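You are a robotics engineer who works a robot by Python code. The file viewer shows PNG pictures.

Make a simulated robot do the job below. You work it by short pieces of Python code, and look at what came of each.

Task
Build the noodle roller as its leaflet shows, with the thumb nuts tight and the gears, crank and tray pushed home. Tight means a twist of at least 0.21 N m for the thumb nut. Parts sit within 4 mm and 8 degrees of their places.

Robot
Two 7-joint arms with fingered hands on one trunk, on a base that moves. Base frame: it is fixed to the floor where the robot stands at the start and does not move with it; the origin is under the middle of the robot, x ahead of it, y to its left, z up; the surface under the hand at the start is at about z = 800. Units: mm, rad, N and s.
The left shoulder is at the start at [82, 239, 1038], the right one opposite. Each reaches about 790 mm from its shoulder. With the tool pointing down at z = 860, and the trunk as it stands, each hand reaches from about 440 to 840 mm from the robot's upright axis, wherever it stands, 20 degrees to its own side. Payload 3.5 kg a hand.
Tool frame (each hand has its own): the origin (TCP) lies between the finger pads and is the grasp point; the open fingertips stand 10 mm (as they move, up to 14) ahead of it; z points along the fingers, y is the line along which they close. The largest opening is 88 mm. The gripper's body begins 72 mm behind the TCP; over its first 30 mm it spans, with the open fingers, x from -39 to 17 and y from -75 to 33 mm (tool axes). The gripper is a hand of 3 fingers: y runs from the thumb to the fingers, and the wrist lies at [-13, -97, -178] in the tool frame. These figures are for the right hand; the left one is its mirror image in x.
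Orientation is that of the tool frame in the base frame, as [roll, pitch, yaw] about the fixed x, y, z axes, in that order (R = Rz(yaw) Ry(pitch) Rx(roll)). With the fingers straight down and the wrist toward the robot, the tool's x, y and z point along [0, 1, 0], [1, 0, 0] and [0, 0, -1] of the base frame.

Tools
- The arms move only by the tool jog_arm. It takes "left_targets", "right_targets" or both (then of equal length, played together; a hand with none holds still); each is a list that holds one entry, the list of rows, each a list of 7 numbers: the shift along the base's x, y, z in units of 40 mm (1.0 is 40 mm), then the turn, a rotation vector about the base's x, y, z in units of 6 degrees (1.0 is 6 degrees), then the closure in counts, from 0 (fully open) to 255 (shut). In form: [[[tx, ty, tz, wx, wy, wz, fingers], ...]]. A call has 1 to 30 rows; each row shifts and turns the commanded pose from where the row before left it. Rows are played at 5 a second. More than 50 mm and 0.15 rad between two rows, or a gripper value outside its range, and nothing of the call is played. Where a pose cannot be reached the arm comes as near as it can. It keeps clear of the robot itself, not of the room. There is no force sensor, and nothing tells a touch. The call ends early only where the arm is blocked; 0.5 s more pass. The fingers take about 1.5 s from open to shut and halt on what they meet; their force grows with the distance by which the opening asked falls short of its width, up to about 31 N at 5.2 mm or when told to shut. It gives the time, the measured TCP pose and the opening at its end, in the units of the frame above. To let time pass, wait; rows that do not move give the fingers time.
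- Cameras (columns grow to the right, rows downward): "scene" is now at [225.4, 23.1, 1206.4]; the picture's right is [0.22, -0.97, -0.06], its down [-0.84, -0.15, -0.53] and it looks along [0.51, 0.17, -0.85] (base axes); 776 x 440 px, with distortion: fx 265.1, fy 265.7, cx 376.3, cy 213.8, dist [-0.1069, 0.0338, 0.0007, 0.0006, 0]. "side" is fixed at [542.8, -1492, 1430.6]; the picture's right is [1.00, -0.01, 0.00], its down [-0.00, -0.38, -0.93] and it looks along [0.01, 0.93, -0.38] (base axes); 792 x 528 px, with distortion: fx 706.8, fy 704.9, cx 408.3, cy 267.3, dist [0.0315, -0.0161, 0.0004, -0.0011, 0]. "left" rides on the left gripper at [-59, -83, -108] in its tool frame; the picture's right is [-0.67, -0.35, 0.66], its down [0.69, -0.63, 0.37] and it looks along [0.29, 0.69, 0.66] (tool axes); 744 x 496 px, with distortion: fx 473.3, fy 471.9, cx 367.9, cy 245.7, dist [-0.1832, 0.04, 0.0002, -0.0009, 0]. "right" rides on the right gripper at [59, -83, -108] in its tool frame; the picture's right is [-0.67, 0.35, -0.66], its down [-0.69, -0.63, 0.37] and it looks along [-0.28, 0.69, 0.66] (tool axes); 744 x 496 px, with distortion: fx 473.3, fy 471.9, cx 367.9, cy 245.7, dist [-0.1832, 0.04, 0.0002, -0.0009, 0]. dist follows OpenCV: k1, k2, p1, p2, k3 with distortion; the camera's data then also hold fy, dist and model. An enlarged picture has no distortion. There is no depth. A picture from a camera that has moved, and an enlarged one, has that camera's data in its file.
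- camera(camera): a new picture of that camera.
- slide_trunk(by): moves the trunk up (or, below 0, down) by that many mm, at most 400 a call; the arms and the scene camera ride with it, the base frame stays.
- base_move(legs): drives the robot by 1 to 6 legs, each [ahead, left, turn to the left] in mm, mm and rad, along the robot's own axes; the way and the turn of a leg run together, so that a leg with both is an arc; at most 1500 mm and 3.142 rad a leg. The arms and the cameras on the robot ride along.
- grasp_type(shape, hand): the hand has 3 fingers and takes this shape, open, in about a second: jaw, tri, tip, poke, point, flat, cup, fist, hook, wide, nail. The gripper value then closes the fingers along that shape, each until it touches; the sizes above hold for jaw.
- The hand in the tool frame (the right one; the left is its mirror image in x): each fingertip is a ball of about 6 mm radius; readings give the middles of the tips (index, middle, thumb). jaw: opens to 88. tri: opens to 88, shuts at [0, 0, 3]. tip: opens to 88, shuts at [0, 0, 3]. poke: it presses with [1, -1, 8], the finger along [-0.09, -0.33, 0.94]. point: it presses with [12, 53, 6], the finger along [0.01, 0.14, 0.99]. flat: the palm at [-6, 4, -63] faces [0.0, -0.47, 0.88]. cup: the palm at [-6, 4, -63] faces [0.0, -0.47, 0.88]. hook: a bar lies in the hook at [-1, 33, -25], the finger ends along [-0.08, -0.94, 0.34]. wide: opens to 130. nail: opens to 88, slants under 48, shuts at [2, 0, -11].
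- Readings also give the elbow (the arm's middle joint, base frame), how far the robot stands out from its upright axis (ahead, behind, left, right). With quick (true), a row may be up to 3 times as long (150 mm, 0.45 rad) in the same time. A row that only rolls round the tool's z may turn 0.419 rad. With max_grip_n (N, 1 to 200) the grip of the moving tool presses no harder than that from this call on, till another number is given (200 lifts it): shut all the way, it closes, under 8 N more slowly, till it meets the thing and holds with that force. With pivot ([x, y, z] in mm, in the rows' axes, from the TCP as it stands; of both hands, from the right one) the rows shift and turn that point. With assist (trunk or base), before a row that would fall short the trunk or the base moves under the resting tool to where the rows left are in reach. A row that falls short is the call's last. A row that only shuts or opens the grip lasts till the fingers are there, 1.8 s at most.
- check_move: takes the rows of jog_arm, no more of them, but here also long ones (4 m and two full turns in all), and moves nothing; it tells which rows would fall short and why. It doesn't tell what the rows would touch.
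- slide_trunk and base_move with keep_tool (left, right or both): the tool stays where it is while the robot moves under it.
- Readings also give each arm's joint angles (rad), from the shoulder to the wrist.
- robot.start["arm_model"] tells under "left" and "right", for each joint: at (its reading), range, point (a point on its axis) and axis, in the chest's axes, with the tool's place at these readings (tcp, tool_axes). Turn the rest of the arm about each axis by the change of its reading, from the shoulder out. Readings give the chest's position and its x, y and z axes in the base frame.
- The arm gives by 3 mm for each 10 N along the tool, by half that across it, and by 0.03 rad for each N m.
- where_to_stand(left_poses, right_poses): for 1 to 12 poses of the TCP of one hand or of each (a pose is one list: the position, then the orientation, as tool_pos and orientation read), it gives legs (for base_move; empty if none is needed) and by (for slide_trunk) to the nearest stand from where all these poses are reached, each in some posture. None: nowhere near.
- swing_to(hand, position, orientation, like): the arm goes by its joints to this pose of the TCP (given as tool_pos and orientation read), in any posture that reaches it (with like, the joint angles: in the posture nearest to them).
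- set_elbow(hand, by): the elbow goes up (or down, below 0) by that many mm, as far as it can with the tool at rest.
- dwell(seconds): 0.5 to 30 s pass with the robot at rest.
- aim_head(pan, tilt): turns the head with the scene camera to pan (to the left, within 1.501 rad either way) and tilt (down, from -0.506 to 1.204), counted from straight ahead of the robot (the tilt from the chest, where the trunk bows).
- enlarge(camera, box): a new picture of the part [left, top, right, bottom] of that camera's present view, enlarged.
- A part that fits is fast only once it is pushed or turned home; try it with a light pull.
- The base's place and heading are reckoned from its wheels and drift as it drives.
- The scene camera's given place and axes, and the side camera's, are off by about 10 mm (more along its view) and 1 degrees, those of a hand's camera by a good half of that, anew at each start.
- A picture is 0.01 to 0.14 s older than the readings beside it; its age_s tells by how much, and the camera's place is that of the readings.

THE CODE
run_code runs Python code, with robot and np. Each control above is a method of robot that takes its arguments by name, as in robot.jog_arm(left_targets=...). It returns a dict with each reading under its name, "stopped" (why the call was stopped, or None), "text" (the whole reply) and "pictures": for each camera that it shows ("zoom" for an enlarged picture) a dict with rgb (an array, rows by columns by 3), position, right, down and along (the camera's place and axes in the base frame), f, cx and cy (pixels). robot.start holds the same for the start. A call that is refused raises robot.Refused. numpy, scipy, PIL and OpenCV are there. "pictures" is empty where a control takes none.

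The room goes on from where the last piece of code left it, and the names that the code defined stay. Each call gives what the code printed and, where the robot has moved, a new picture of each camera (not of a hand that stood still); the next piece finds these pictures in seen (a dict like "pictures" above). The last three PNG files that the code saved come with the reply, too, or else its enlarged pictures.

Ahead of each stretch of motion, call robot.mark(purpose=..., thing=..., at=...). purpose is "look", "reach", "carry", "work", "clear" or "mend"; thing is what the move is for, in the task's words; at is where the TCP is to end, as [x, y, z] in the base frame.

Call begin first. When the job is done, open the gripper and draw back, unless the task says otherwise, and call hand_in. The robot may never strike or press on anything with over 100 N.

Request:
begin()

```text
The code runs in /workdir/runs/start0.
time_s: 0.0
left_tool_pos: [304.1, 447.6, 1066.3]
left_orientation: [-3.141, 0.001, 1.567]
left_width: 87.8
left_shape: jaw
left_fingertips: [[-5.2, 48.4, 1.3], [9.6, 50.5, 3.2], [-0.2, -50.5, 1.5]]
left_joint angles: [-0.775, 1.347, 1.82, 2.169, 2.513, -1.955, 0.974]
left_elbow: [-6.7, 526.8, 1064.4]
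right_tool_pos: [465.9, 2.4, 1010.3]
right_orientation: [-3.14, 0.003, 1.57]
right_width: 87.5
right_shape: jaw
right_fingertips: [[4.9, 48.9, 2.3], [-8.9, 50.1, 2.6], [0.2, -49.5, 0.4]]
right_joint angles: [2.372, 0.843, -1.464, 2.028, -2.213, 1.778, -1.977]
right_elbow: [360.5, -296.2, 1224.5]
trunk travel left (down, up): [-125.0, 330.0]
robot x, y, heading: [1.0, -1.7, 0.003]
stands out: [532.0, 238.0, 597.0, 352.0]
chest position: [58.0, 2.0, 1038.2]
chest axes: [[0.9587, -0.0004, -0.2845], [0.0, 1.0, -0.0015], [0.2845, 0.0014, 0.9587]]
head pan, tilt: [0.227, 0.731]
at 0 s; pictures: scene, right, left, side
```

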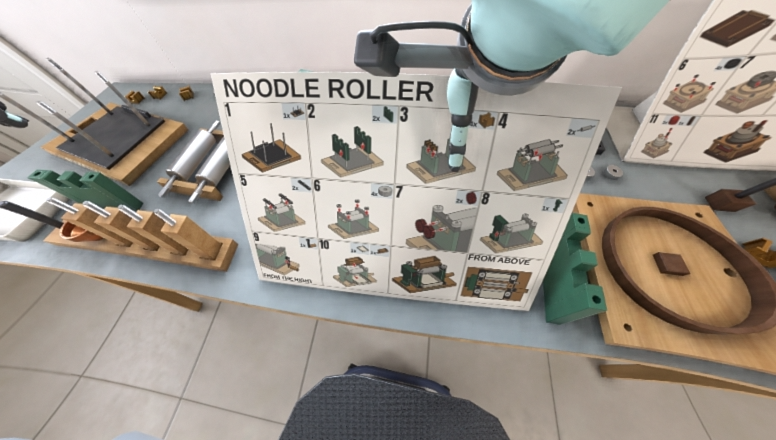

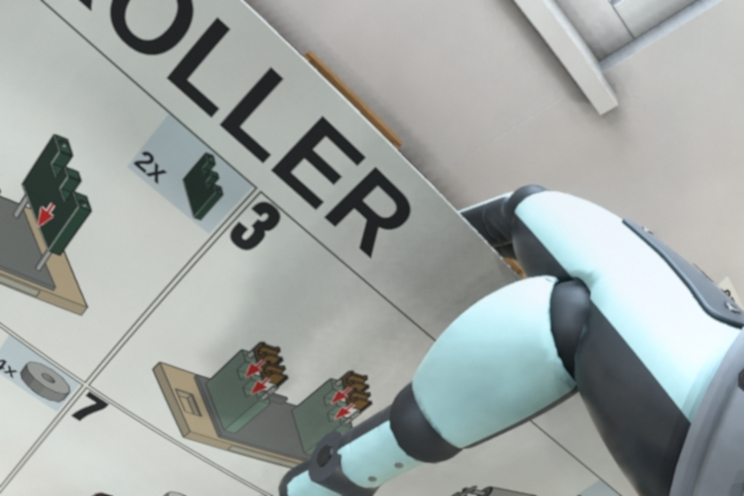

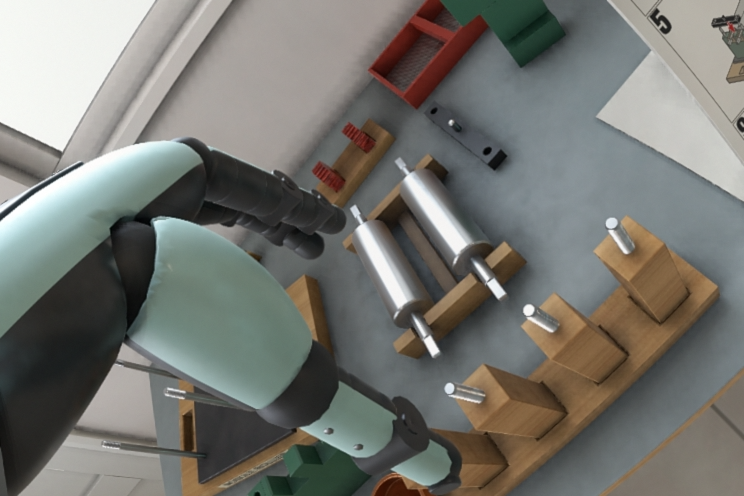

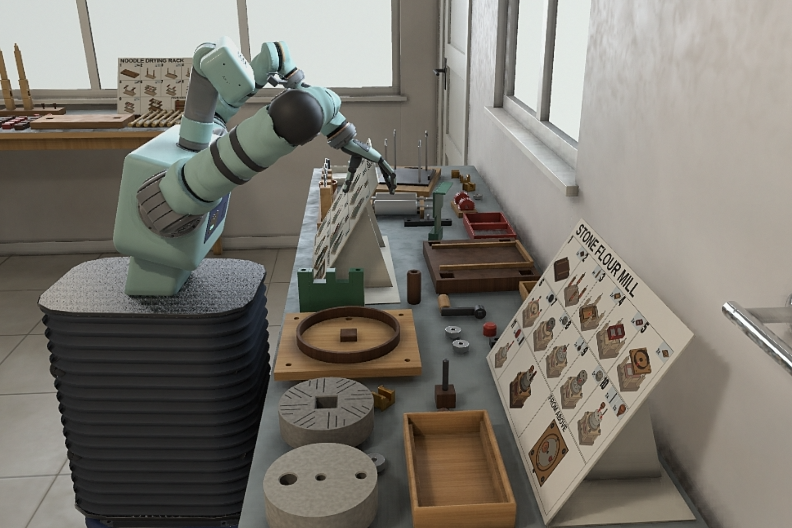

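```python
import numpy as np, cv2
from PIL import Image
print(robot.start.keys())
print(robot.start['arm_model'])
r=robot.enlarge(camera='scene',box=[210,60,420,200])
Image.fromarray(r['pictures']['zoom']['rgb']).save('a.png')
print({k:v for k,v in r['pictures']['zoom'].items() if k!='rgb'}, r['pictures']['zoom']['rgb'].shape)
r=robot.enlarge(camera='scene',box=[390,90,600,210])
Image.fromarray(r['pictures']['zoom']['rgb']).save('b.png')
r=robot.enlarge(camera='scene',box=[235,170,405,295])
Image.fromarray(r['pictures']['zoom']['rgb']).save('c.png')
```

```text
dict_keys(['stopped', 'text', 'time_s', 'left_tool_pos', 'left_orientation', 'left_width', 'left_shape', 'left_fingertips', 'left_joint angles', 'left_elbow', 'right_tool_pos', 'right_orientation', 'right_width', 'right_shape', 'right_fingertips', 'right_joint angles', 'right_elbow', 'trunk travel left (down, up)', 'robot x, y, heading', 'stands out', 'chest position', 'chest axes', 'head pan, tilt', 'pictures', 'arm_model'])
{'left': {'at': [-0.77475, 1.34687, 1.81985, 2.16892, 2.5124, -1.95459, 0.97389], 'range': [[-1.15192, 2.96706], [-0.40143, 2.56563], [-2.56563, 2.56563], [0.03491, 2.51327], [-2.86234, 2.86234], [-2.86234, 2.86234], [-3.00197, 3.00197]], 'point': [[36.4, 171.5, 0.7], [22.4, 237.2, 6.2], [-9.2, 321.5, -1.5], [-71.2, 524.8, 6.0], [-24.0, 520.5, 89.4], [79.8, 456.0, 240.5], [124.2, 456.1, 207.9]], 'axis': [[0.0013, -0.9549, -0.2969], [0.7166, 0.208, -0.6658], [0.3501, -0.9328, 0.0854], [0.8432, 0.2741, -0.4626], [-0.5344, 0.332, -0.7773], [-0.8273, -0.4857, -0.2822], [-0.8056, -0.0017, 0.5924]], 'slides': [False, False, False, False, False, False, False], 'tcp': [223.7, 443.7, 97.9], 'tool_axes': [[0.0001, 1.0, 0.0031], [0.958, -0.001, 0.2869], [0.2869, 0.003, -0.958]]}, 'right': {'at': [2.37208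, 0.84264, -1.46451, 2.02825, -2.21238, 1.77919, -1.97676], 'range': [[-1.15192, 2.96706], [-0.40143, 2.56563], [-2.56563, 2.56563], [0.03491, 2.51327], [-2.86234, 2.86234], [-2.86234, 2.86234], [-3.00197, 3.00197]], 'point': [[36.6, -174.5, 0.3], [50.3, -231.9, 32.9], [104.0, -260.1, 99.9], [237.2, -298.7, 261.3], [255.1, -204.6, 267.0], [253.0, -13.1, 233.6], [297.3, -13.0, 200.9]], 'axis': [[-0.0005, -0.9558, 0.2942], [0.7205, -0.2044, -0.6627], [0.5936, -0.3124, 0.7417], [-0.7545, 0.1047, 0.6479], [-0.0109, 0.9851, -0.1719], [-0.0698, 0.3436, -0.9365], [0.8049, 0.0018, -0.5934]], 'slides': [False, False, False, False, False, False, False], 'tcp': [396.7, 0.0, 90.8], 'tool_axes': [[-0.0009, 1.0, 0.0018], [0.9583, 0.0004, 0.2858], [0.2858, 0.002, -0.9583]]}}
{'position': array([ 225.4,   23.1, 1206.4]), 'right': array([ 0.2155, -0.9745, -0.0625]), 'down': array([-0.8357, -0.1509, -0.5281]), 'along': array([ 0.5052,  0.166 , -0.8469]), 'f': 777.3, 'cx': 583.2, 'cy': 482.8, 'age_s': 0.081} (443, 776, 3)
at 0 s; pictures: a.png, b.png, c.png
```

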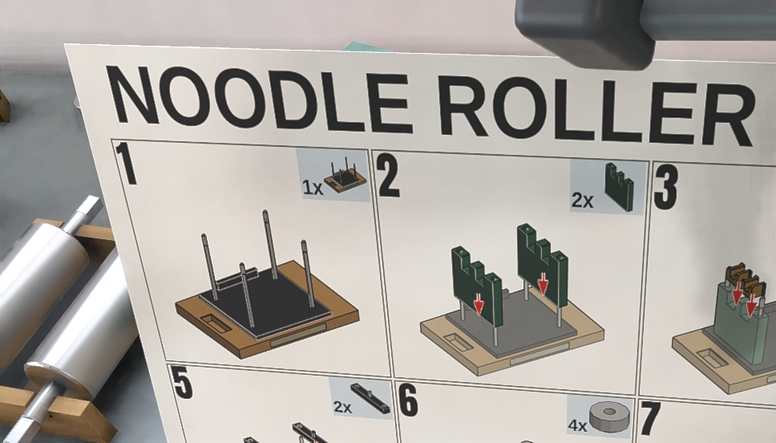

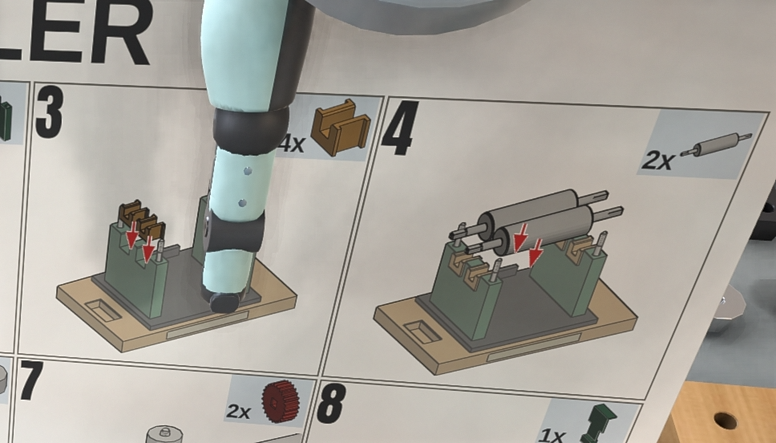

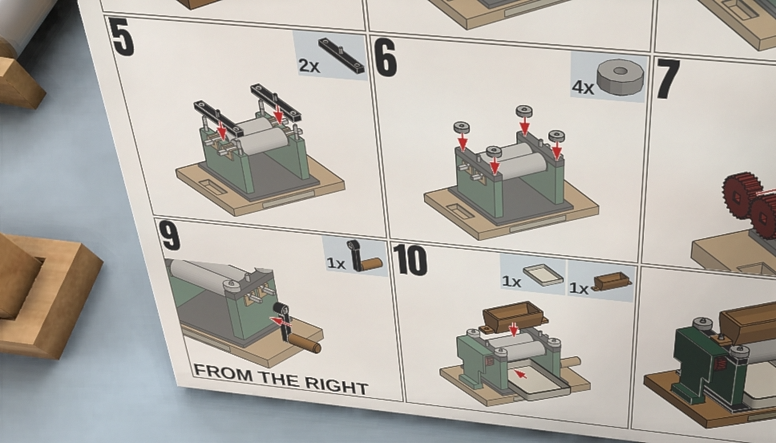

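```python
def Z(cam,box,name):
    r=robot.enlarge(camera=cam,box=box)
    p=r['pictures']['zoom']
    Image.fromarray(p['rgb']).save(name)
    return p
Z('scene',[385,180,580,260],'a.png')
Z('scene',[385,240,480,300],'b.png')
Z('scene',[450,245,550,310],'c.png');
```

```text
at 0 s; pictures: a.png, b.png, c.png
```

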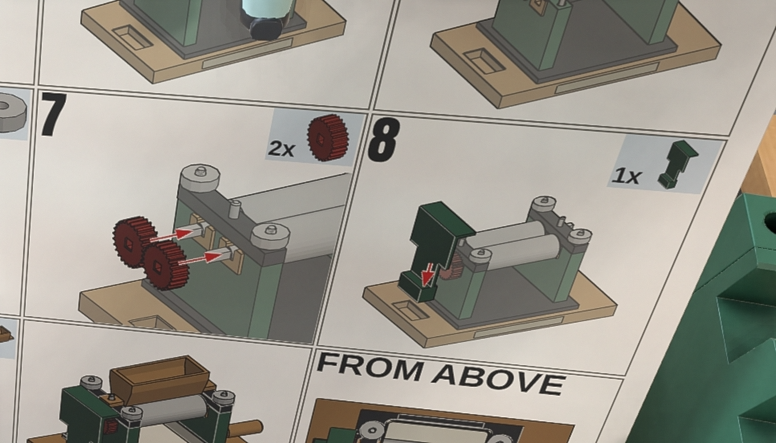

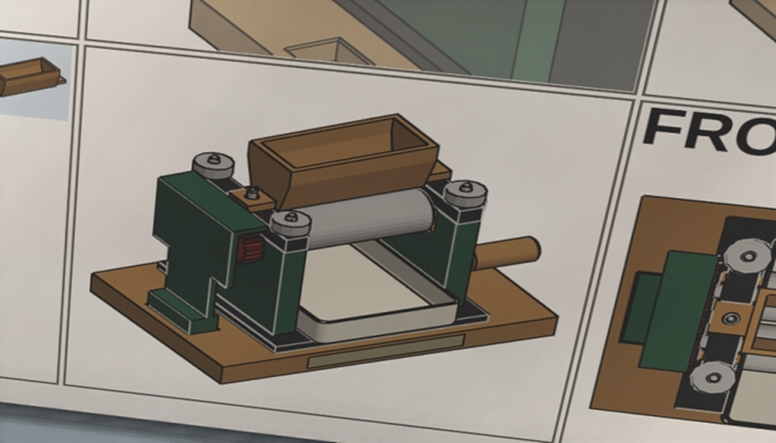

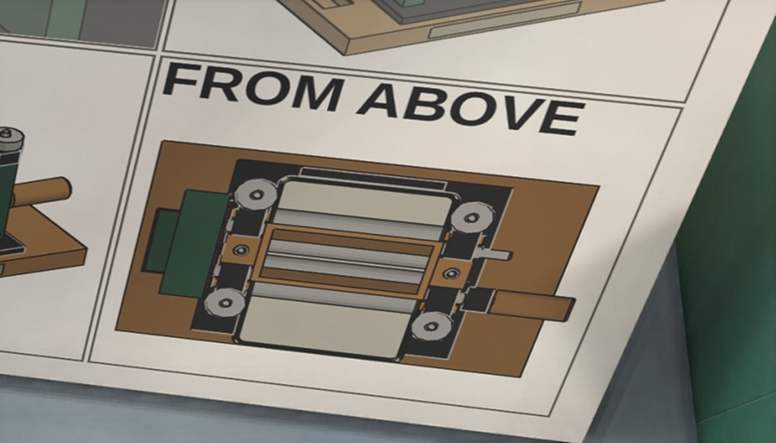

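```python
Z('scene',[310,232,400,292],'a.png')
Z('scene',[245,228,325,285],'b.png')
Z('scene',[225,100,315,180],'c.png');
```

```text
at 0 s; pictures: a.png, b.png, c.png
```

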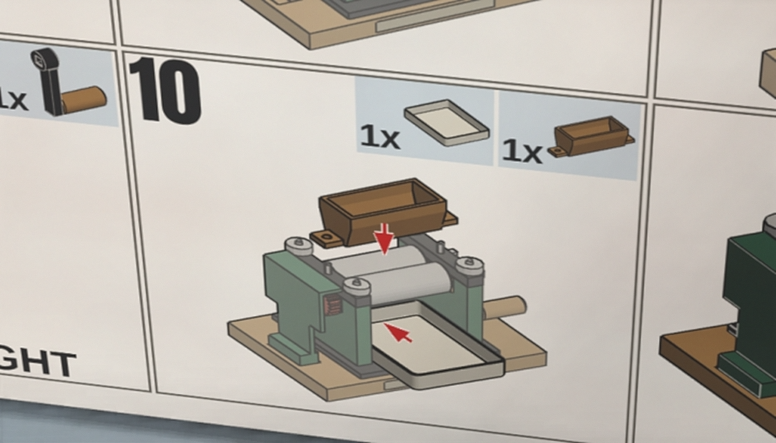

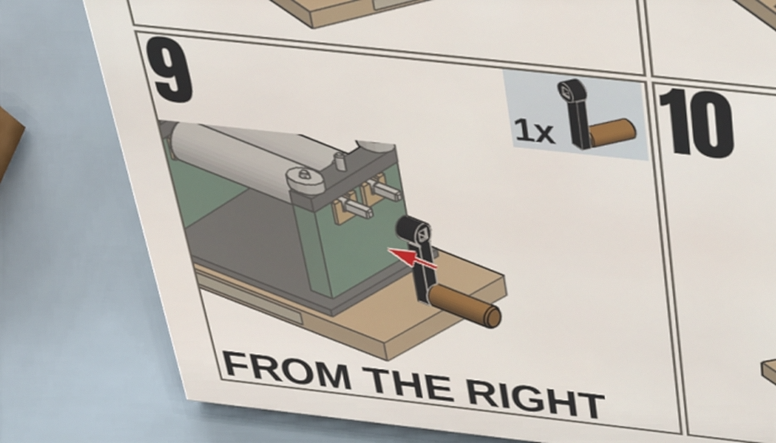

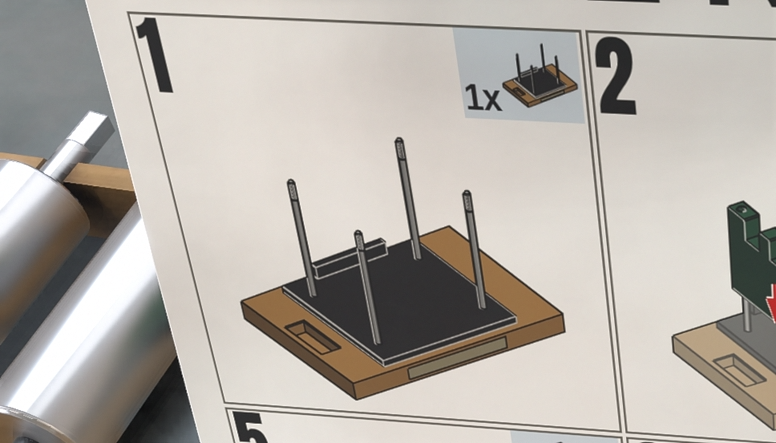

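```python
Z('side',[300,120,520,260],'a.png')
Z('side',[280,230,540,420],'b.png')
Z('scene',[0,50,250,290],'c.png');
```

```text
at 0 s; pictures: a.png, b.png, c.png
```

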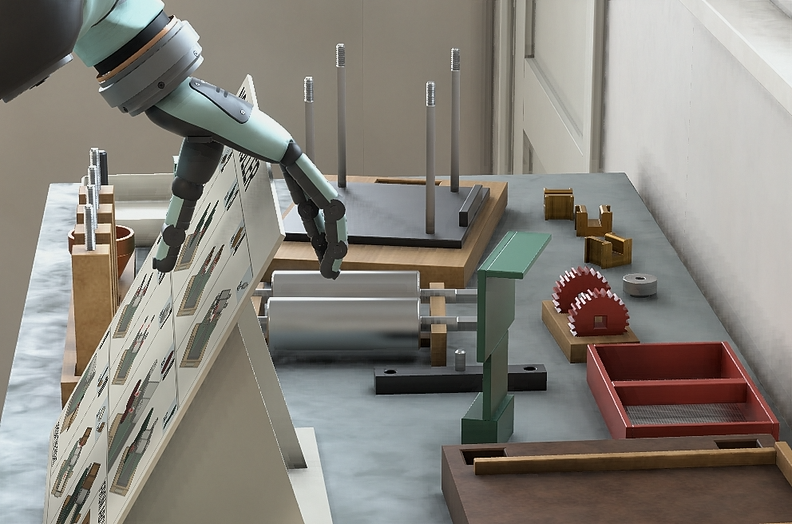

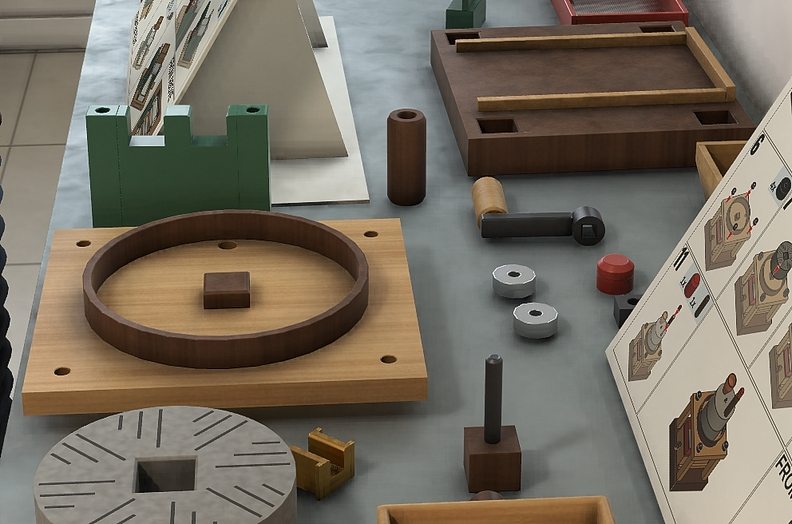

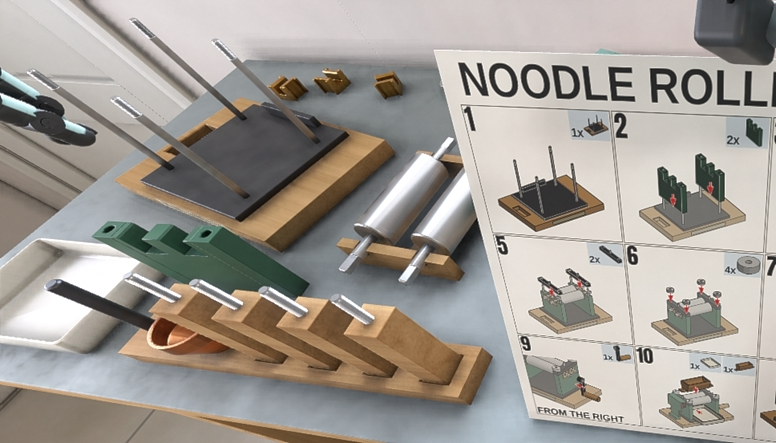

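```python
Z('side',[240,370,540,528],'a.png')
Z('scene',[560,100,776,400],'b.png')
Z('side',[470,200,710,528],'c.png');
```

```text
at 0 s; pictures: a.png, b.png, c.png
```

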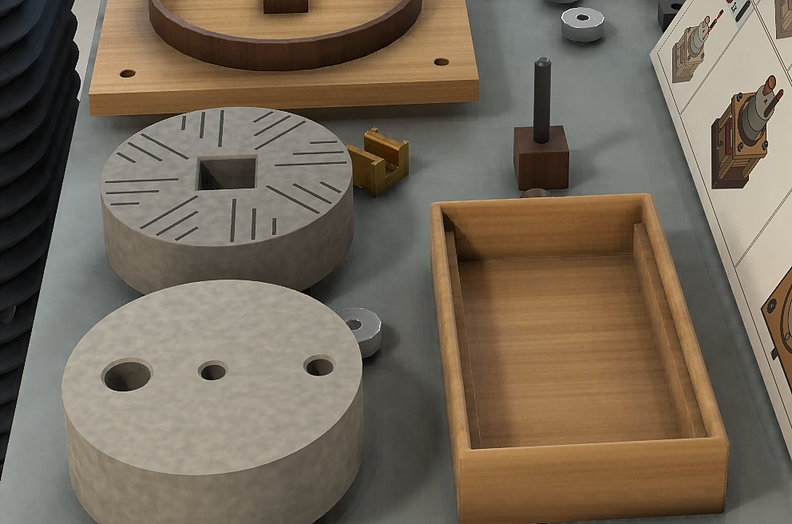

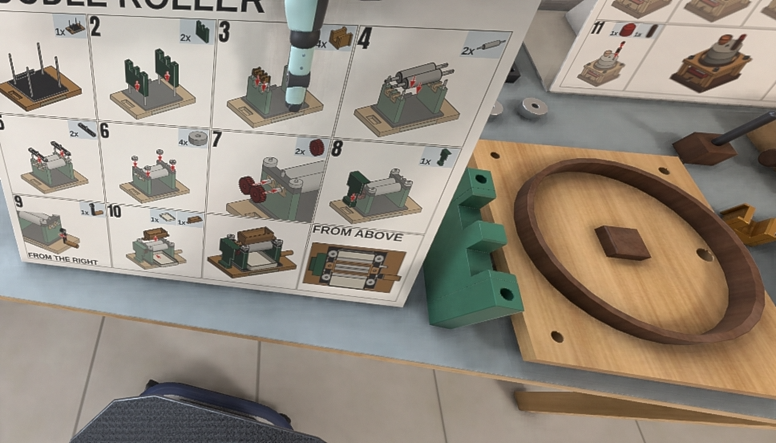

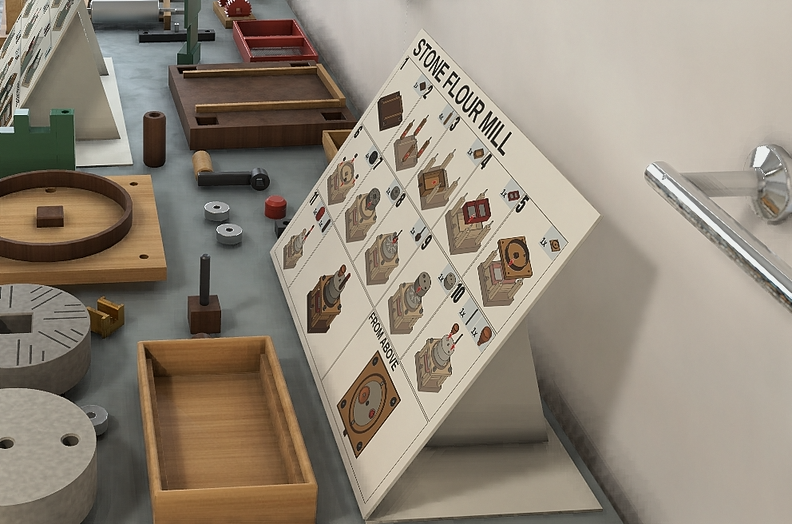

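```python
src = r'''
import numpy as np, cv2
from PIL import Image, ImageDraw
from scipy.spatial.transform import Rotation as Rot
np.set_printoptions(precision=3, suppress=True, linewidth=160)
def Kd(p):
    K=np.array([[p['f'],0,p['cx']],[0,p.get('fy',p['f']),p['cy']],[0,0,1.]])
    d=np.array(p.get('dist',[0,0,0,0,0]),float)
    return K,d
def Rc(p):
    M=np.array([p['right'],p['down'],p['along']],float).T
    U,_,Vt=np.linalg.svd(M); return U@Vt
def ray(p,uv):
    K,d=Kd(p)
    n=cv2.undistortPointsIter(np.array([[uv]],float),K,d,None,None,(3,100,1e-9))[0,0]
    v=Rc(p)@np.array([n[0],n[1],1.]); return np.array(p['position'],float),v/np.linalg.norm(v)
def onz(p,uv,z):
    o,v=ray(p,uv); return o+v*(z-o[2])/v[2]
def onplane(p,uv,pt,n):
    o,v=ray(p,uv); n=np.array(n,float); return o+v*((np.array(pt)-o)@n)/(v@n)
def proj(p,X):
    K,d=Kd(p); X=np.atleast_2d(np.array(X,float))
    c=(X-np.array(p['position']))@Rc(p)
    uv,_=cv2.projectPoints(c.reshape(-1,1,3),np.zeros(3),np.zeros(3),K,d)
    return uv.reshape(-1,2)
def tri(obs):
    A=np.zeros((3,3));b=np.zeros(3);R=[]
    for p,uv in obs:
        o,v=ray(p,uv);M=np.eye(3)-np.outer(v,v);A+=M;b+=M@o;R.append((o,M))
    X=np.linalg.solve(A,b)
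    return X,[round(float(np.linalg.norm(M@(X-o))),1) for o,M in R]
def rpy2R(o): return Rot.from_euler('xyz',o).as_matrix()
def R2rpy(R): return Rot.from_matrix(R).as_euler('xyz')
'''
open('lib.py','w').write(src); exec(src)
S0=robot.start['pictures']
print({k:{kk:vv for kk,vv in v.items() if kk!='rgb'} for k,v in S0.items()})
sd=S0['side']; sc=S0['scene']
for n,uv in dict(nutA=(453,334),nutB=(461,348),nutC=(377,464),bush4=(384,400),crank=(480,314),frameR_l=(300,311),frameR_r=(364,311),cap2=(493,343),hopper=(527,296),guard=(435,240),cap1=(428,225),gears=(463,213),bush1=(456,177),bush2=(466,182),bush3=(469,191),nutD=(478,199),tabBL=(313,168),tabBR=(474,166),tabF=(240,528)).items():
    print(n,onz(sd,uv,800))
for n,uv in dict(base_c1=(43,149),base_c2=(110,184),base_c3=(187,127),nutA=(614,172),frameL1=(143,208),frameR=(548,322),tray=(25,238),tabedge1=(200,285),tabedge2=(600,359)).items():
    print(n,onz(sc,uv,800))
```

```text
{'scene': {'position': array([ 225.4,   23.1, 1206.4]), 'right': array([ 0.215, -0.975, -0.062]), 'down': array([-0.836, -0.151, -0.528]), 'along': array([ 0.505,  0.166, -0.847]), 'f': 265.1, 'cx': 376.3, 'cy': 213.8, 'fy': 265.7, 'dist': array([-0.107,  0.034,  0.001,  0.001,  0.   ]), 'model': 'radial', 'age_s': 0.081}, 'right': {'position': array([ 384.7,   62.5, 1119.1]), 'right': array([ 0.35 , -0.669,  0.656]), 'down': array([-0.631, -0.686, -0.362]), 'along': array([ 0.692, -0.287, -0.662]), 'f': 473.3, 'cx': 367.9, 'cy': 245.7, 'fy': 471.9, 'dist': array([-0.183,  0.04 ,  0.   , -0.001,  0.   ]), 'model': 'radial', 'age_s': 0.084}, 'left': {'position': array([ 219.6,  389.2, 1173.1]), 'right': array([-0.35 , -0.67 , -0.655]), 'down': array([-0.629,  0.686, -0.365]), 'along': array([ 0.694,  0.285, -0.661]), 'f': 473.3, 'cx': 367.9, 'cy':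 245.7, 'fy': 471.9, 'dist': array([-0.183,  0.04 ,  0.   , -0.001,  0.   ]), 'model': 'radial', 'age_s': 0.106}, 'side': {'position': array([  542.8, -1492. ,  1430.6]), 'right': array([ 1.  , -0.01,  0.  ]), 'down': array([-0.004, -0.377, -0.926]), 'along': array([ 0.009,  0.926, -0.377]), 'f': 706.8, 'cx': 408.3, 'cy': 267.3, 'fy': 704.9, 'dist': array([ 0.032, -0.016,  0.   , -0.001,  0.   ]), 'model': 'radial', 'age_s': 0.075}}
nutA [ 640.816 -282.949  800.   ]
nutB [ 651.762 -338.885  800.   ]
nutC [ 507.168 -674.919  800.   ]
bush4 [ 513.35  -512.039  800.   ]
crank [ 701.842 -195.595  800.   ]
frameR_l [ 333.618 -177.569  800.   ]
frameR_r [ 464.935 -179.08   800.   ]
cap2 [ 713.239 -319.998  800.   ]
hopper [ 812.203 -107.914  800.   ]
guard [630.167 248.673 800.   ]
cap1 [616.236 371.489 800.   ]
gears [722.449 479.938 800.   ]
bush1 [731.621 888.533 800.   ]
bush2 [760.584 822.741 800.   ]
bush3 [760.85  712.704 800.   ]
nutD [780.752 622.271 800.   ]
tabBL [ 223.27  1019.066  800.   ]
tabBR [ 808.847 1044.086  800.   ]
tabF [ 341.818 -796.944  800.   ]
base_c1 [ 509.199 1033.7    800.   ]
base_c2 [437.385 735.641 800.   ]
base_c3 [642.704 656.035 800.   ]
nutA [ 650.484 -348.692  800.   ]
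frameL1 [393.929 595.877 800.   ]
frameR [ 332.141 -182.754  800.   ]
tray [282.748 803.873 800.   ]
tabedge1 [276.089 367.352 800.   ]
tabedge2 [ 294.868 -248.775  800.   ]
at 0 s; pictures: none, as the robot has not moved
```

```python
robot.mark(purpose='look',thing='noodle roller base and parts',at=[304,448,1066])
r=robot.aim_head(pan=1.05,tilt=0.35)
print(r['text'])
```

```text
time_s: 1.6
left_tool_pos: [303.6, 447.3, 1066.5]
left_orientation: [-3.139, 0.003, 1.567]
left_width: 87.8
left_shape: jaw
left_fingertips: [[-5.2, 48.4, 1.3], [9.6, 50.5, 3.2], [-0.2, -50.5, 1.5]]
left_joint angles: [-0.777, 1.347, 1.82, 2.169, 2.515, -1.955, 0.976]
left_elbow: [-6.7, 526.8, 1064.4]
right_tool_pos: [465.5, 2.6, 1010.3]
right_orientation: [-3.138, 0.003, 1.57]
right_width: 87.5
right_shape: jaw
right_fingertips: [[4.9, 48.9, 2.3], [-8.9, 50.1, 2.6], [0.2, -49.5, 0.4]]
right_joint angles: [2.372, 0.841, -1.464, 2.026, -2.211, 1.78, -1.977]
right_elbow: [360.5, -296.2, 1224.5]
trunk travel left (down, up): [-125.0, 330.0]
robot x, y, heading: [1.0, -1.7, 0.003]
stands out: [531.0, 238.0, 597.0, 351.0]
chest position: [57.7, 2.1, 1038.3]
chest axes: [[0.9588, -0.0005, -0.2842], [0.0, 1.0, -0.0015], [0.2842, 0.0015, 0.9588]]
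head pan, tilt: [1.051, 0.351]
at 2 s; pictures: scene, side
```

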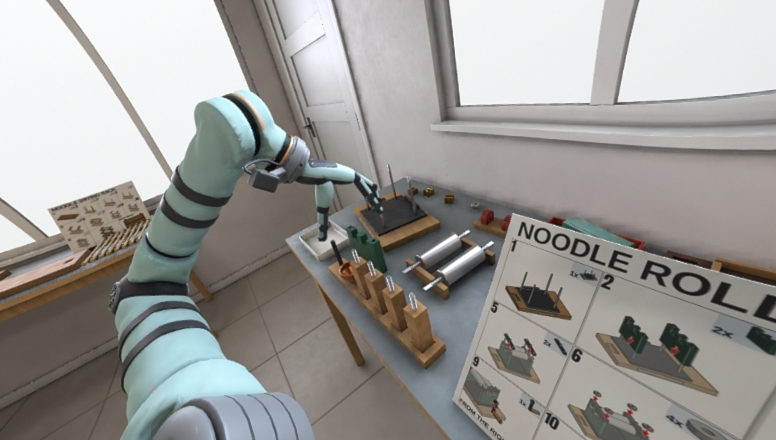

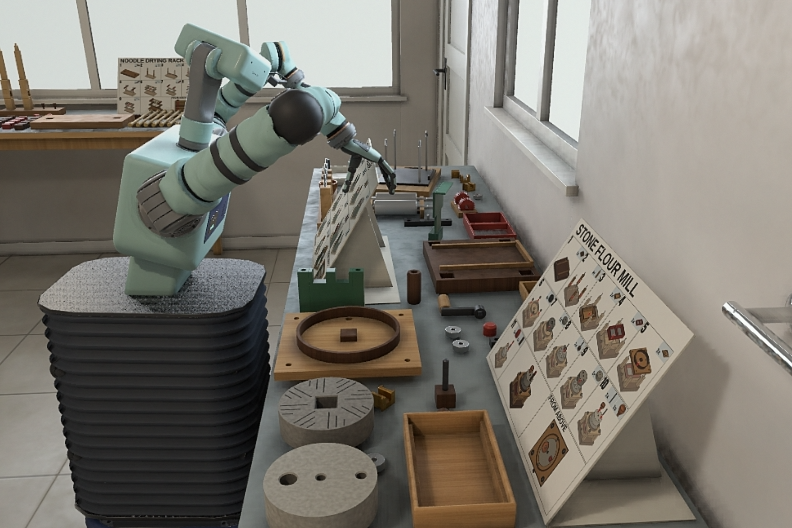

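```python
pa=Z('scene',[280,150,480,300],'a.png')
pb=Z('side',[370,120,490,200],'b.png')
pc=Z('side',[290,258,375,318],'c.png')
pl=Z('left',[100,330,400,496],'d.png')
Image.fromarray(np.vstack([cv2.resize(pc['rgb'],(744,496)),pl['rgb']])).save('c.png')
import os; os.remove('d.png')
```

```text
at 2 s; pictures: a.png, b.png, c.png
```

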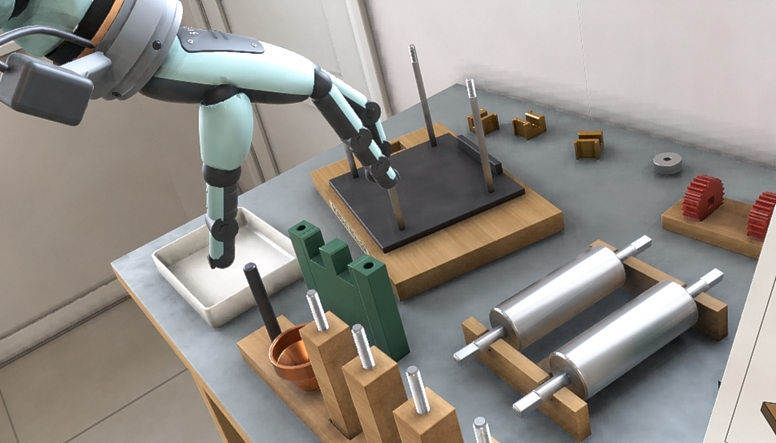

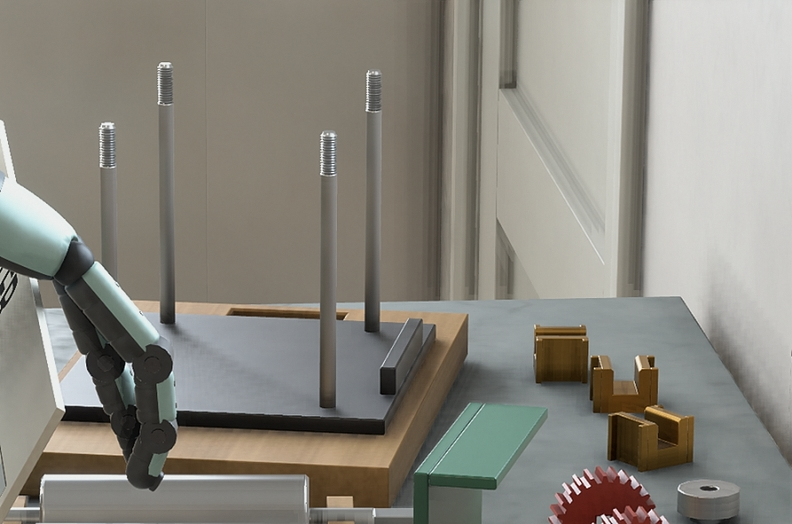

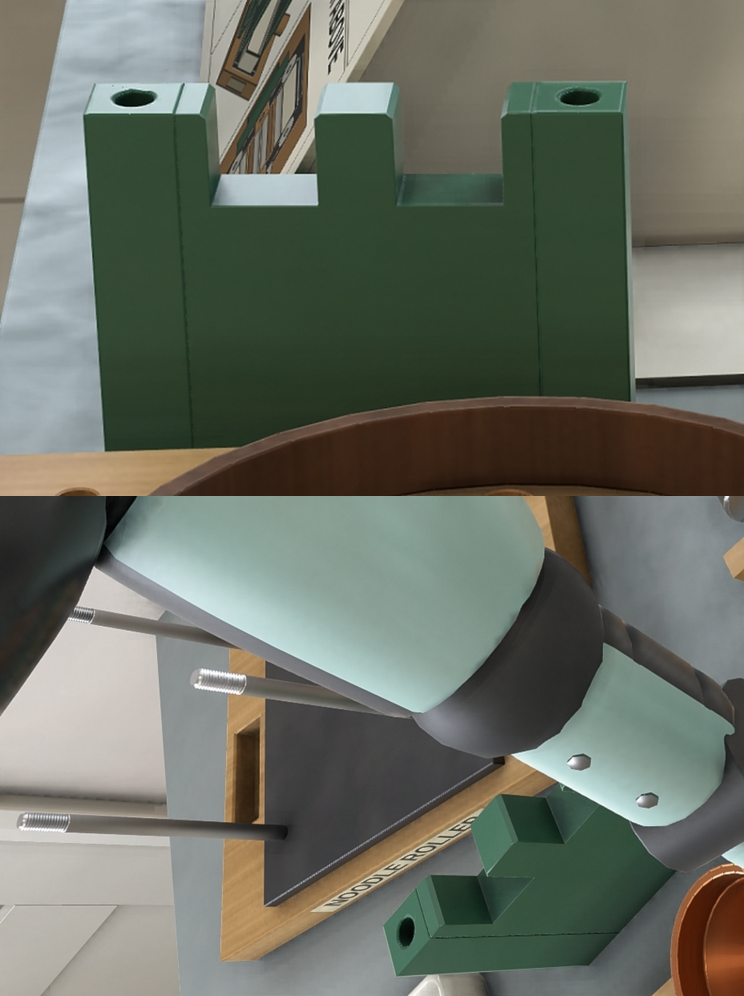

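```python
print('FL top',tri([(pb,(165,64)),(pl,(20,326))]))
print('FL bot',tri([(pb,(168,322)),(pl,(285,337)),(pa,(354,177))]))
print('NL top',tri([(pb,(107,124)),(pl,(195,183))]))
print('FR top',tri([(pb,(374,71)),(pa,(413,46))]))
print('FR bot',tri([(pb,(372,330)),(pa,(433,146))]))
print('NR top',tri([(pb,(328,132)),(pa,(469,80))]))
print('NR bot',tri([(pb,(327,405)),(pa,(490,191))]))
print('frameL hole far',tri([(pa,(302,228)),(pl,(406,436))]))
for z in (800,):
    print('base corners',[onz(pa,uv,z) for uv in [(399,300),(565,232)]])
    print('frameL',onz(pa,(409,358),z),onz(pl,(590,470),z))
    print('tray',[onz(pa,uv,z) for uv in [(216,330),(160,278)]])
print(pc['rgb'].shape)
ps=Z('scene',[535,200,620,335],'a.png') if False else None
# frame R from start scene picture and side
sx=pc['rgb'].shape[1]/744; sy=pc['rgb'].shape[0]/496
print('frameR near hole',tri([(pc,(134*sx,97*sy)),(sc,(596,299))]))
print('frameR far hole',tri([(pc,(578*sx,97*sy)),(sc,(581,219))]))
```

```text
FL top (array([521.082, 885.097, 965.241]), [0.7, 0.7])
FL bot (array([519.851, 887.376, 829.225]), [1.8, 4.3, 5.9])
NL top (array([494.353, 734.438, 965.972]), [1.0, 1.0])
FR top (array([627.956, 868.943, 964.292]), [0.4, 0.4])
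FR bot (array([628.315, 879.221, 825.553]), [0.4, 0.4])
NR top (array([600.222, 720.169, 963.002]), [1.0, 1.0])
NR bot (array([600.628, 724.725, 826.804]), [0.8, 0.8])
frameL hole far (array([377.342, 705.556, 907.047]), [1.6, 1.6])
base corners [array([436.354, 672.345, 800.   ]), array([619.281, 630.241, 800.   ])]
frameL [397.128 593.321 800.   ] [372.451 723.815 800.   ]
tray [array([274.679, 783.738, 800.   ]), array([257.248, 941.751, 800.   ])]
(524, 792, 3)
frameR near hole (array([ 345.199, -191.469,  896.627]), [2.6, 2.6])
frameR far hole (array([ 453.995, -192.921,  896.577]), [1.7, 1.7])
at 2 s; pictures: none, as the robot has not moved
```

```python
H=[]  # picture history
def keep(p,tag,r=None):
    q=dict(p); q['tag']=tag; H.append(q); return q
sc1=keep(seen['scene'],'scene1')
robot.mark(purpose='look',thing='side frame and bushing on the right',at=[466,2,1010])
r=robot.aim_head(pan=-0.7,tilt=0.55)
pz1=Z('scene',[250,100,520,330],'a.png')
pz2=Z('side',[300,125,420,305],'b.png')
```

```text
at 4 s; pictures: scene, side, a.png, b.png
```

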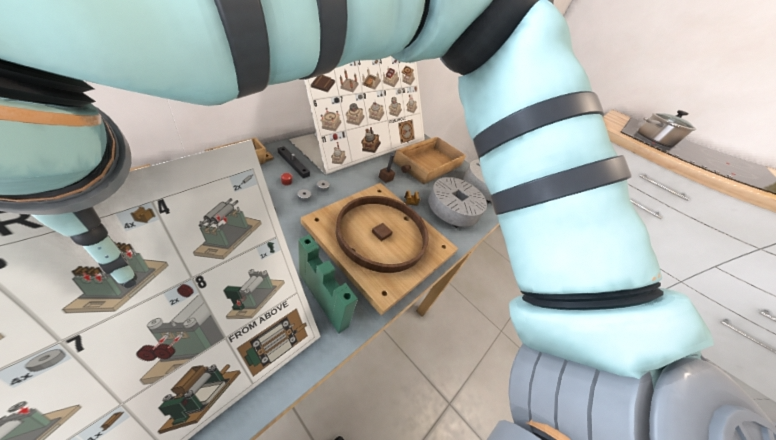

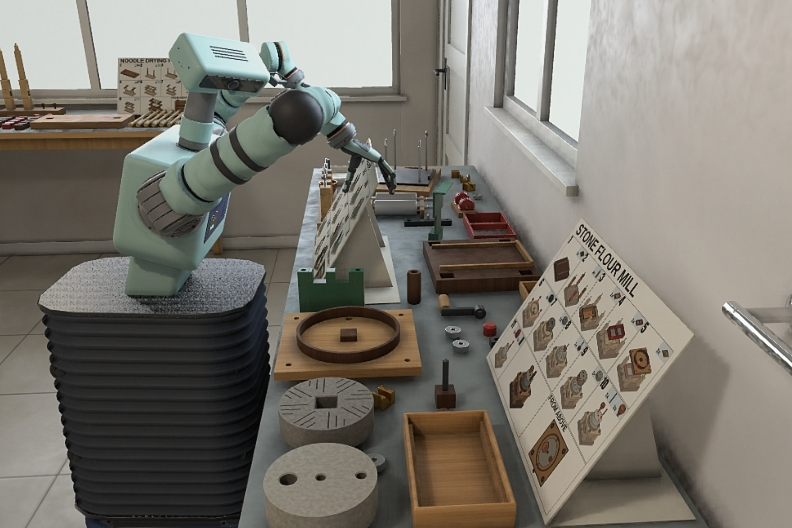

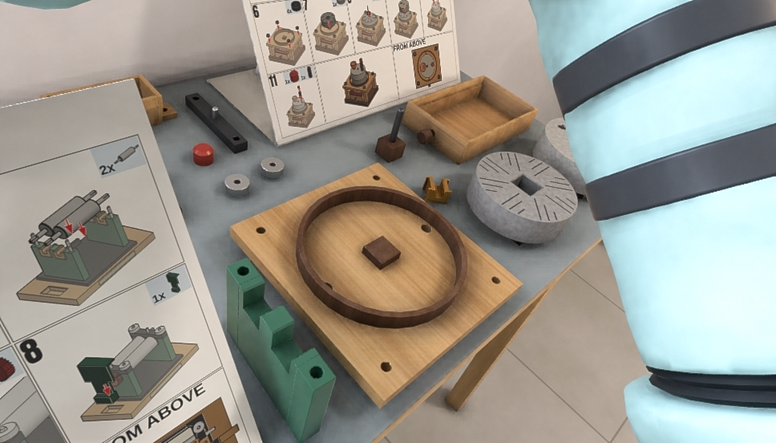

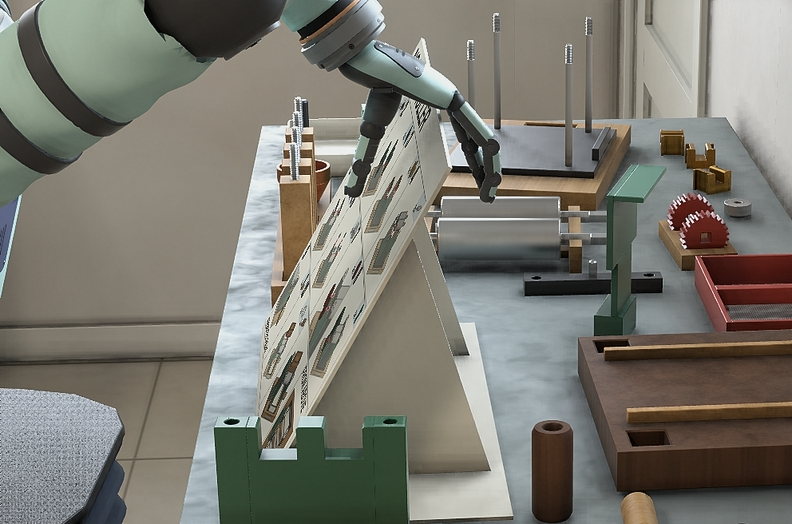

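```python
sc2=keep(seen['scene'],'scene2')
print('leaf top right',tri([(pz2,(448,166)),(sc,(620,88)),(sc2,(251,140))]))
print('leaf top left',tri([(pz2,(421,40)),(sc,(212,71)),(sc1,(511,214))]))
print('leaf bot right',onz(sc,(528,311),800),onz(sc2,(319,337),800))
print('leaf bot left',onz(sc,(258,281),800),onz(sc1,(453,402),800))
print('frameR near hole',tri([(pz2,(232,421)),(pz1,(316,372))]))
print('frameR far hole',tri([(pz2,(390,421)),(pz1,(244,271))]))
print('frameR bottom',onz(pz1,(299,443),800),onz(pz1,(321,428),800))
pz3=Z('side',[355,365,415,425],'b.png')
pz4=Z('scene',[380,175,445,215],'a.png')
print(seen['scene']['position'],seen['scene']['along'])
```

```text
leaf top right (array([ 494.932, -144.514, 1061.26 ]), [3.1, 3.9, 1.1])
leaf top left (array([ 461.007,  277.821, 1061.418]), [0.4, 4.1, 3.9])
leaf bot right [ 343.118 -154.519  800.   ] [ 344.683 -153.304  800.   ]
leaf bot left [305.87  267.282 800.   ] [307.799 264.458 800.   ]
frameR near hole (array([ 345.249, -192.267,  896.728]), [3.0, 3.0])
frameR far hole (array([ 454.093, -193.657,  896.5  ]), [2.4, 2.4])
frameR bottom [ 333.02  -181.551  800.   ] [ 332.816 -204.121  800.   ]
[ 216.9  -64.3 1227.9] [ 0.477 -0.55  -0.685]
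at 4 s; pictures: b.png, a.png
```

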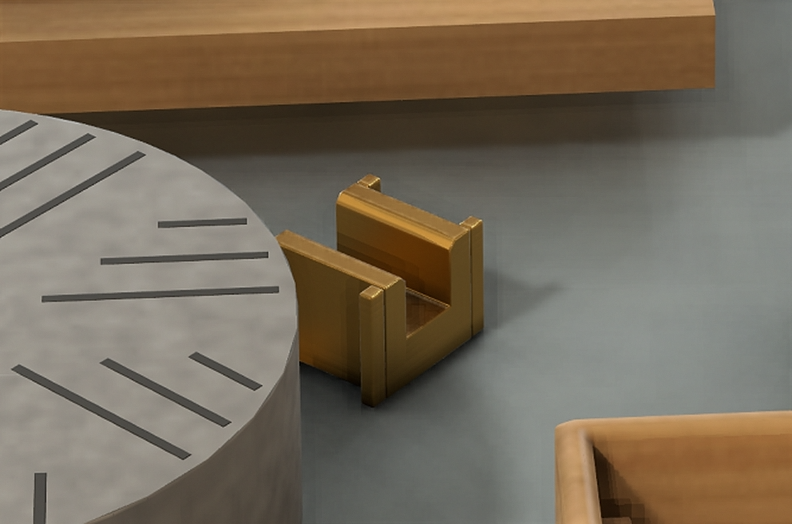

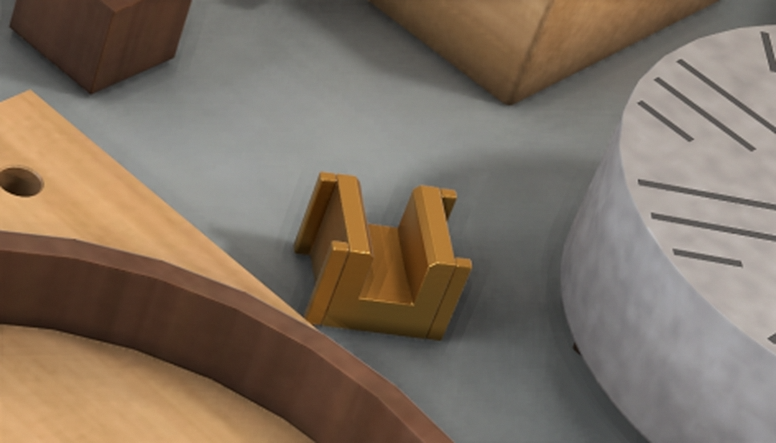

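```python
src2 = r'''
from scipy.spatial.transform import Slerp
ST={}
def upd(r):
    for k,v in r.items():
        if k not in('pictures','text'): ST[k]=v
    return r
def pose(h): return np.array(ST[h+'_tool_pos'],float), rpy2R(ST[h+'_orientation'])
GR={'left':0,'right':0}
def cnt(w,full=88.): return float(np.clip(255*(1-w/full),0,255))
def Rdown(yawy_deg):
    # tool z down, tool y pointing along heading yawy
    a=np.radians(yawy_deg); y=np.array([np.cos(a),np.sin(a),0]); z=np.array([0,0,-1.]); return np.array([np.cross(y,z),y,z]).T
def Rax(ax,deg):
    ax=np.array(ax,float); return Rot.from_rotvec(ax/np.linalg.norm(ax)*np.radians(deg)).as_matrix()
def plan(h,wps,start=None,g0=None):
    # wps: list of dict(p,R,g,v,w): v mm per row, w rad per row
    p,R=start if start is not None else pose(h); g=GR[h] if g0 is None else g0
    out=[]
    for w in wps:
        p1=np.array(w.get('p',p),float); R1=w.get('R',R); g1=w.get('g',g)
        if 'd' in w: p1=p+np.array(w['d'],float)
        rv=Rot.from_matrix(R1@R.T).as_rotvec()
        n=int(max(1,np.ceil(np.linalg.norm(p1-p)/w.get('v',40)-1e-6),np.ceil(np.linalg.norm(rv)/w.get('w',0.13)-1e-6),w.get('n',1)))
        for i in range(n):
            gi=g1 if w.get('gnow') else g+(g1-g)*(i+1)/n
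            out.append(list((p1-p)/n/40)+list(np.degrees(rv)/n/6)+[float(round(gi))])
        p,R,g=p1,R1,g1
    return [[float(x) for x in r] for r in out]
def pad(a,n,g):
    return a+[[0,0,0,0,0,0,(a[-1][6] if a else g)]]*(n-len(a))
def brief(r,hs=('left','right')):
    if r.get('stopped'): print('STOPPED:',r['stopped'])
    for h in hs:
        p,R=pose(h)
        print(h,'p',p.round(1),'y',R[:,1].round(3),'z',R[:,2].round(3),'w',ST[h+'_width'],'q',np.round(ST[h+'_joint angles'],2),'elb',np.round(ST[h+'_elbow']))
    print('t',ST['time_s'],'base',ST['robot x, y, heading'],'chest',ST['chest position'])
def jog(L=None,Rr=None,quiet=False,**kw):
    n=max(len(L or []),len(Rr or []))
    if L: L=pad(L,n,GR['left'])
    if Rr: Rr=pad(Rr,n,GR['right'])
    for i in range(0,n,30):
        a={}
        if L: a['left_targets']=[L[i:i+30]]
        if Rr: a['right_targets']=[Rr[i:i+30]]
        r=upd(robot.jog_arm(**a,**kw))
        if L: GR['left']=L[i:i+30][-1][6]
        if Rr: GR['right']=Rr[i:i+30][-1][6]
        if r.get('stopped'): break
    if not quiet or r.get('stopped'): brief(r,[h for h,x in (('left',L),('right',Rr)) if x])
    return r
def go(h,wps,**kw):
    rows=plan(h,wps)
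    return jog(L=rows,**kw) if h=='left' else jog(Rr=rows,**kw)
def chk(h,wps):
    rows=plan(h,[dict(w,v=w.get('cv',120),w=0.4,n=1) for w in wps])
    r=robot.check_move(**{h+'_targets':[rows[:30]]})
    print(h,len(rows),'rows:',r['text'][:900]); return r
def snap(cam,tag=None):
    r=upd(robot.camera(camera=cam)); p=dict(r['pictures'][cam]); return fin(p,cam,tag)
def fin(p,cam,tag):
    p['cam']=cam; p['tag']=tag; p['base']=list(ST['robot x, y, heading']); p['t']=ST['time_s']
    p['L']=pose('left'); p['R']=pose('right'); p['st']=dict(ST)
    if tag: P[tag]=p
    return p
def zoom(cam,box,tag=None,save=True):
    r=upd(robot.enlarge(camera=cam,box=[float(b) for b in box])); p=fin(dict(r['pictures']['zoom']),cam,tag)
    if save and tag: Image.fromarray(p['rgb']).save(tag+'.png')
    return p
'''
open('lib2.py','w').write(src2); exec(src2)
P={}
s=snap('scene','s_r0')
print(ST.keys())
r=chk('right',[dict(d=[0,0,80]),dict(p=[410,-200,1090],R=Rdown(60)),dict(p=[399,-198,990],R=Rdown(90)),dict(p=[399,-193,870])])
print(r.keys())
```

```text
Traceback (most recent call last):
  File "code12", line 74, in <module>
    s=snap('scene','s_r0')
KeyError: 'robot x, y, heading'
at 4 s; pictures: none, as the robot has not moved
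```

```python
r_=robot.camera(camera='scene'); print(r_.keys(), r_['text'])
upd({k:v for k,v in robot.start.items() if k!='arm_model'})
ST.update({'left_tool_pos':[303.6,447.3,1066.5],'right_tool_pos':[465.5,2.6,1010.3]})
r=chk('right',[dict(d=[0,0,80]),dict(p=[410,-200,1090],R=Rdown(60)),dict(p=[399,-198,990],R=Rdown(90)),dict(p=[399,-193,870])])
print(r.keys())
```

```text
dict_keys(['stopped', 'text', 'taken', 'pictures']) taken
right 8 rows: right hand would fall short: row 4, 5, 6, 7, 8 (row 4: joint 7 at its end (1 is at the shoulder); short by 65.0 mm and 0.332 rad; another posture of the arm reaches the last pose; with assist the robot looks for a place from which the rows are in reach)
right fingertips at the last pose, as now bent (base frame): [[395.0, -145.0, 869.0], [409.0, -144.0, 868.0], [400.0, -244.0, 870.0]]
dict_keys(['stopped', 'text', 'right hand would fall short', 'right fingertips at the last pose, as now bent (base frame)', 'pictures'])
at 4 s; pictures: scene, side
```

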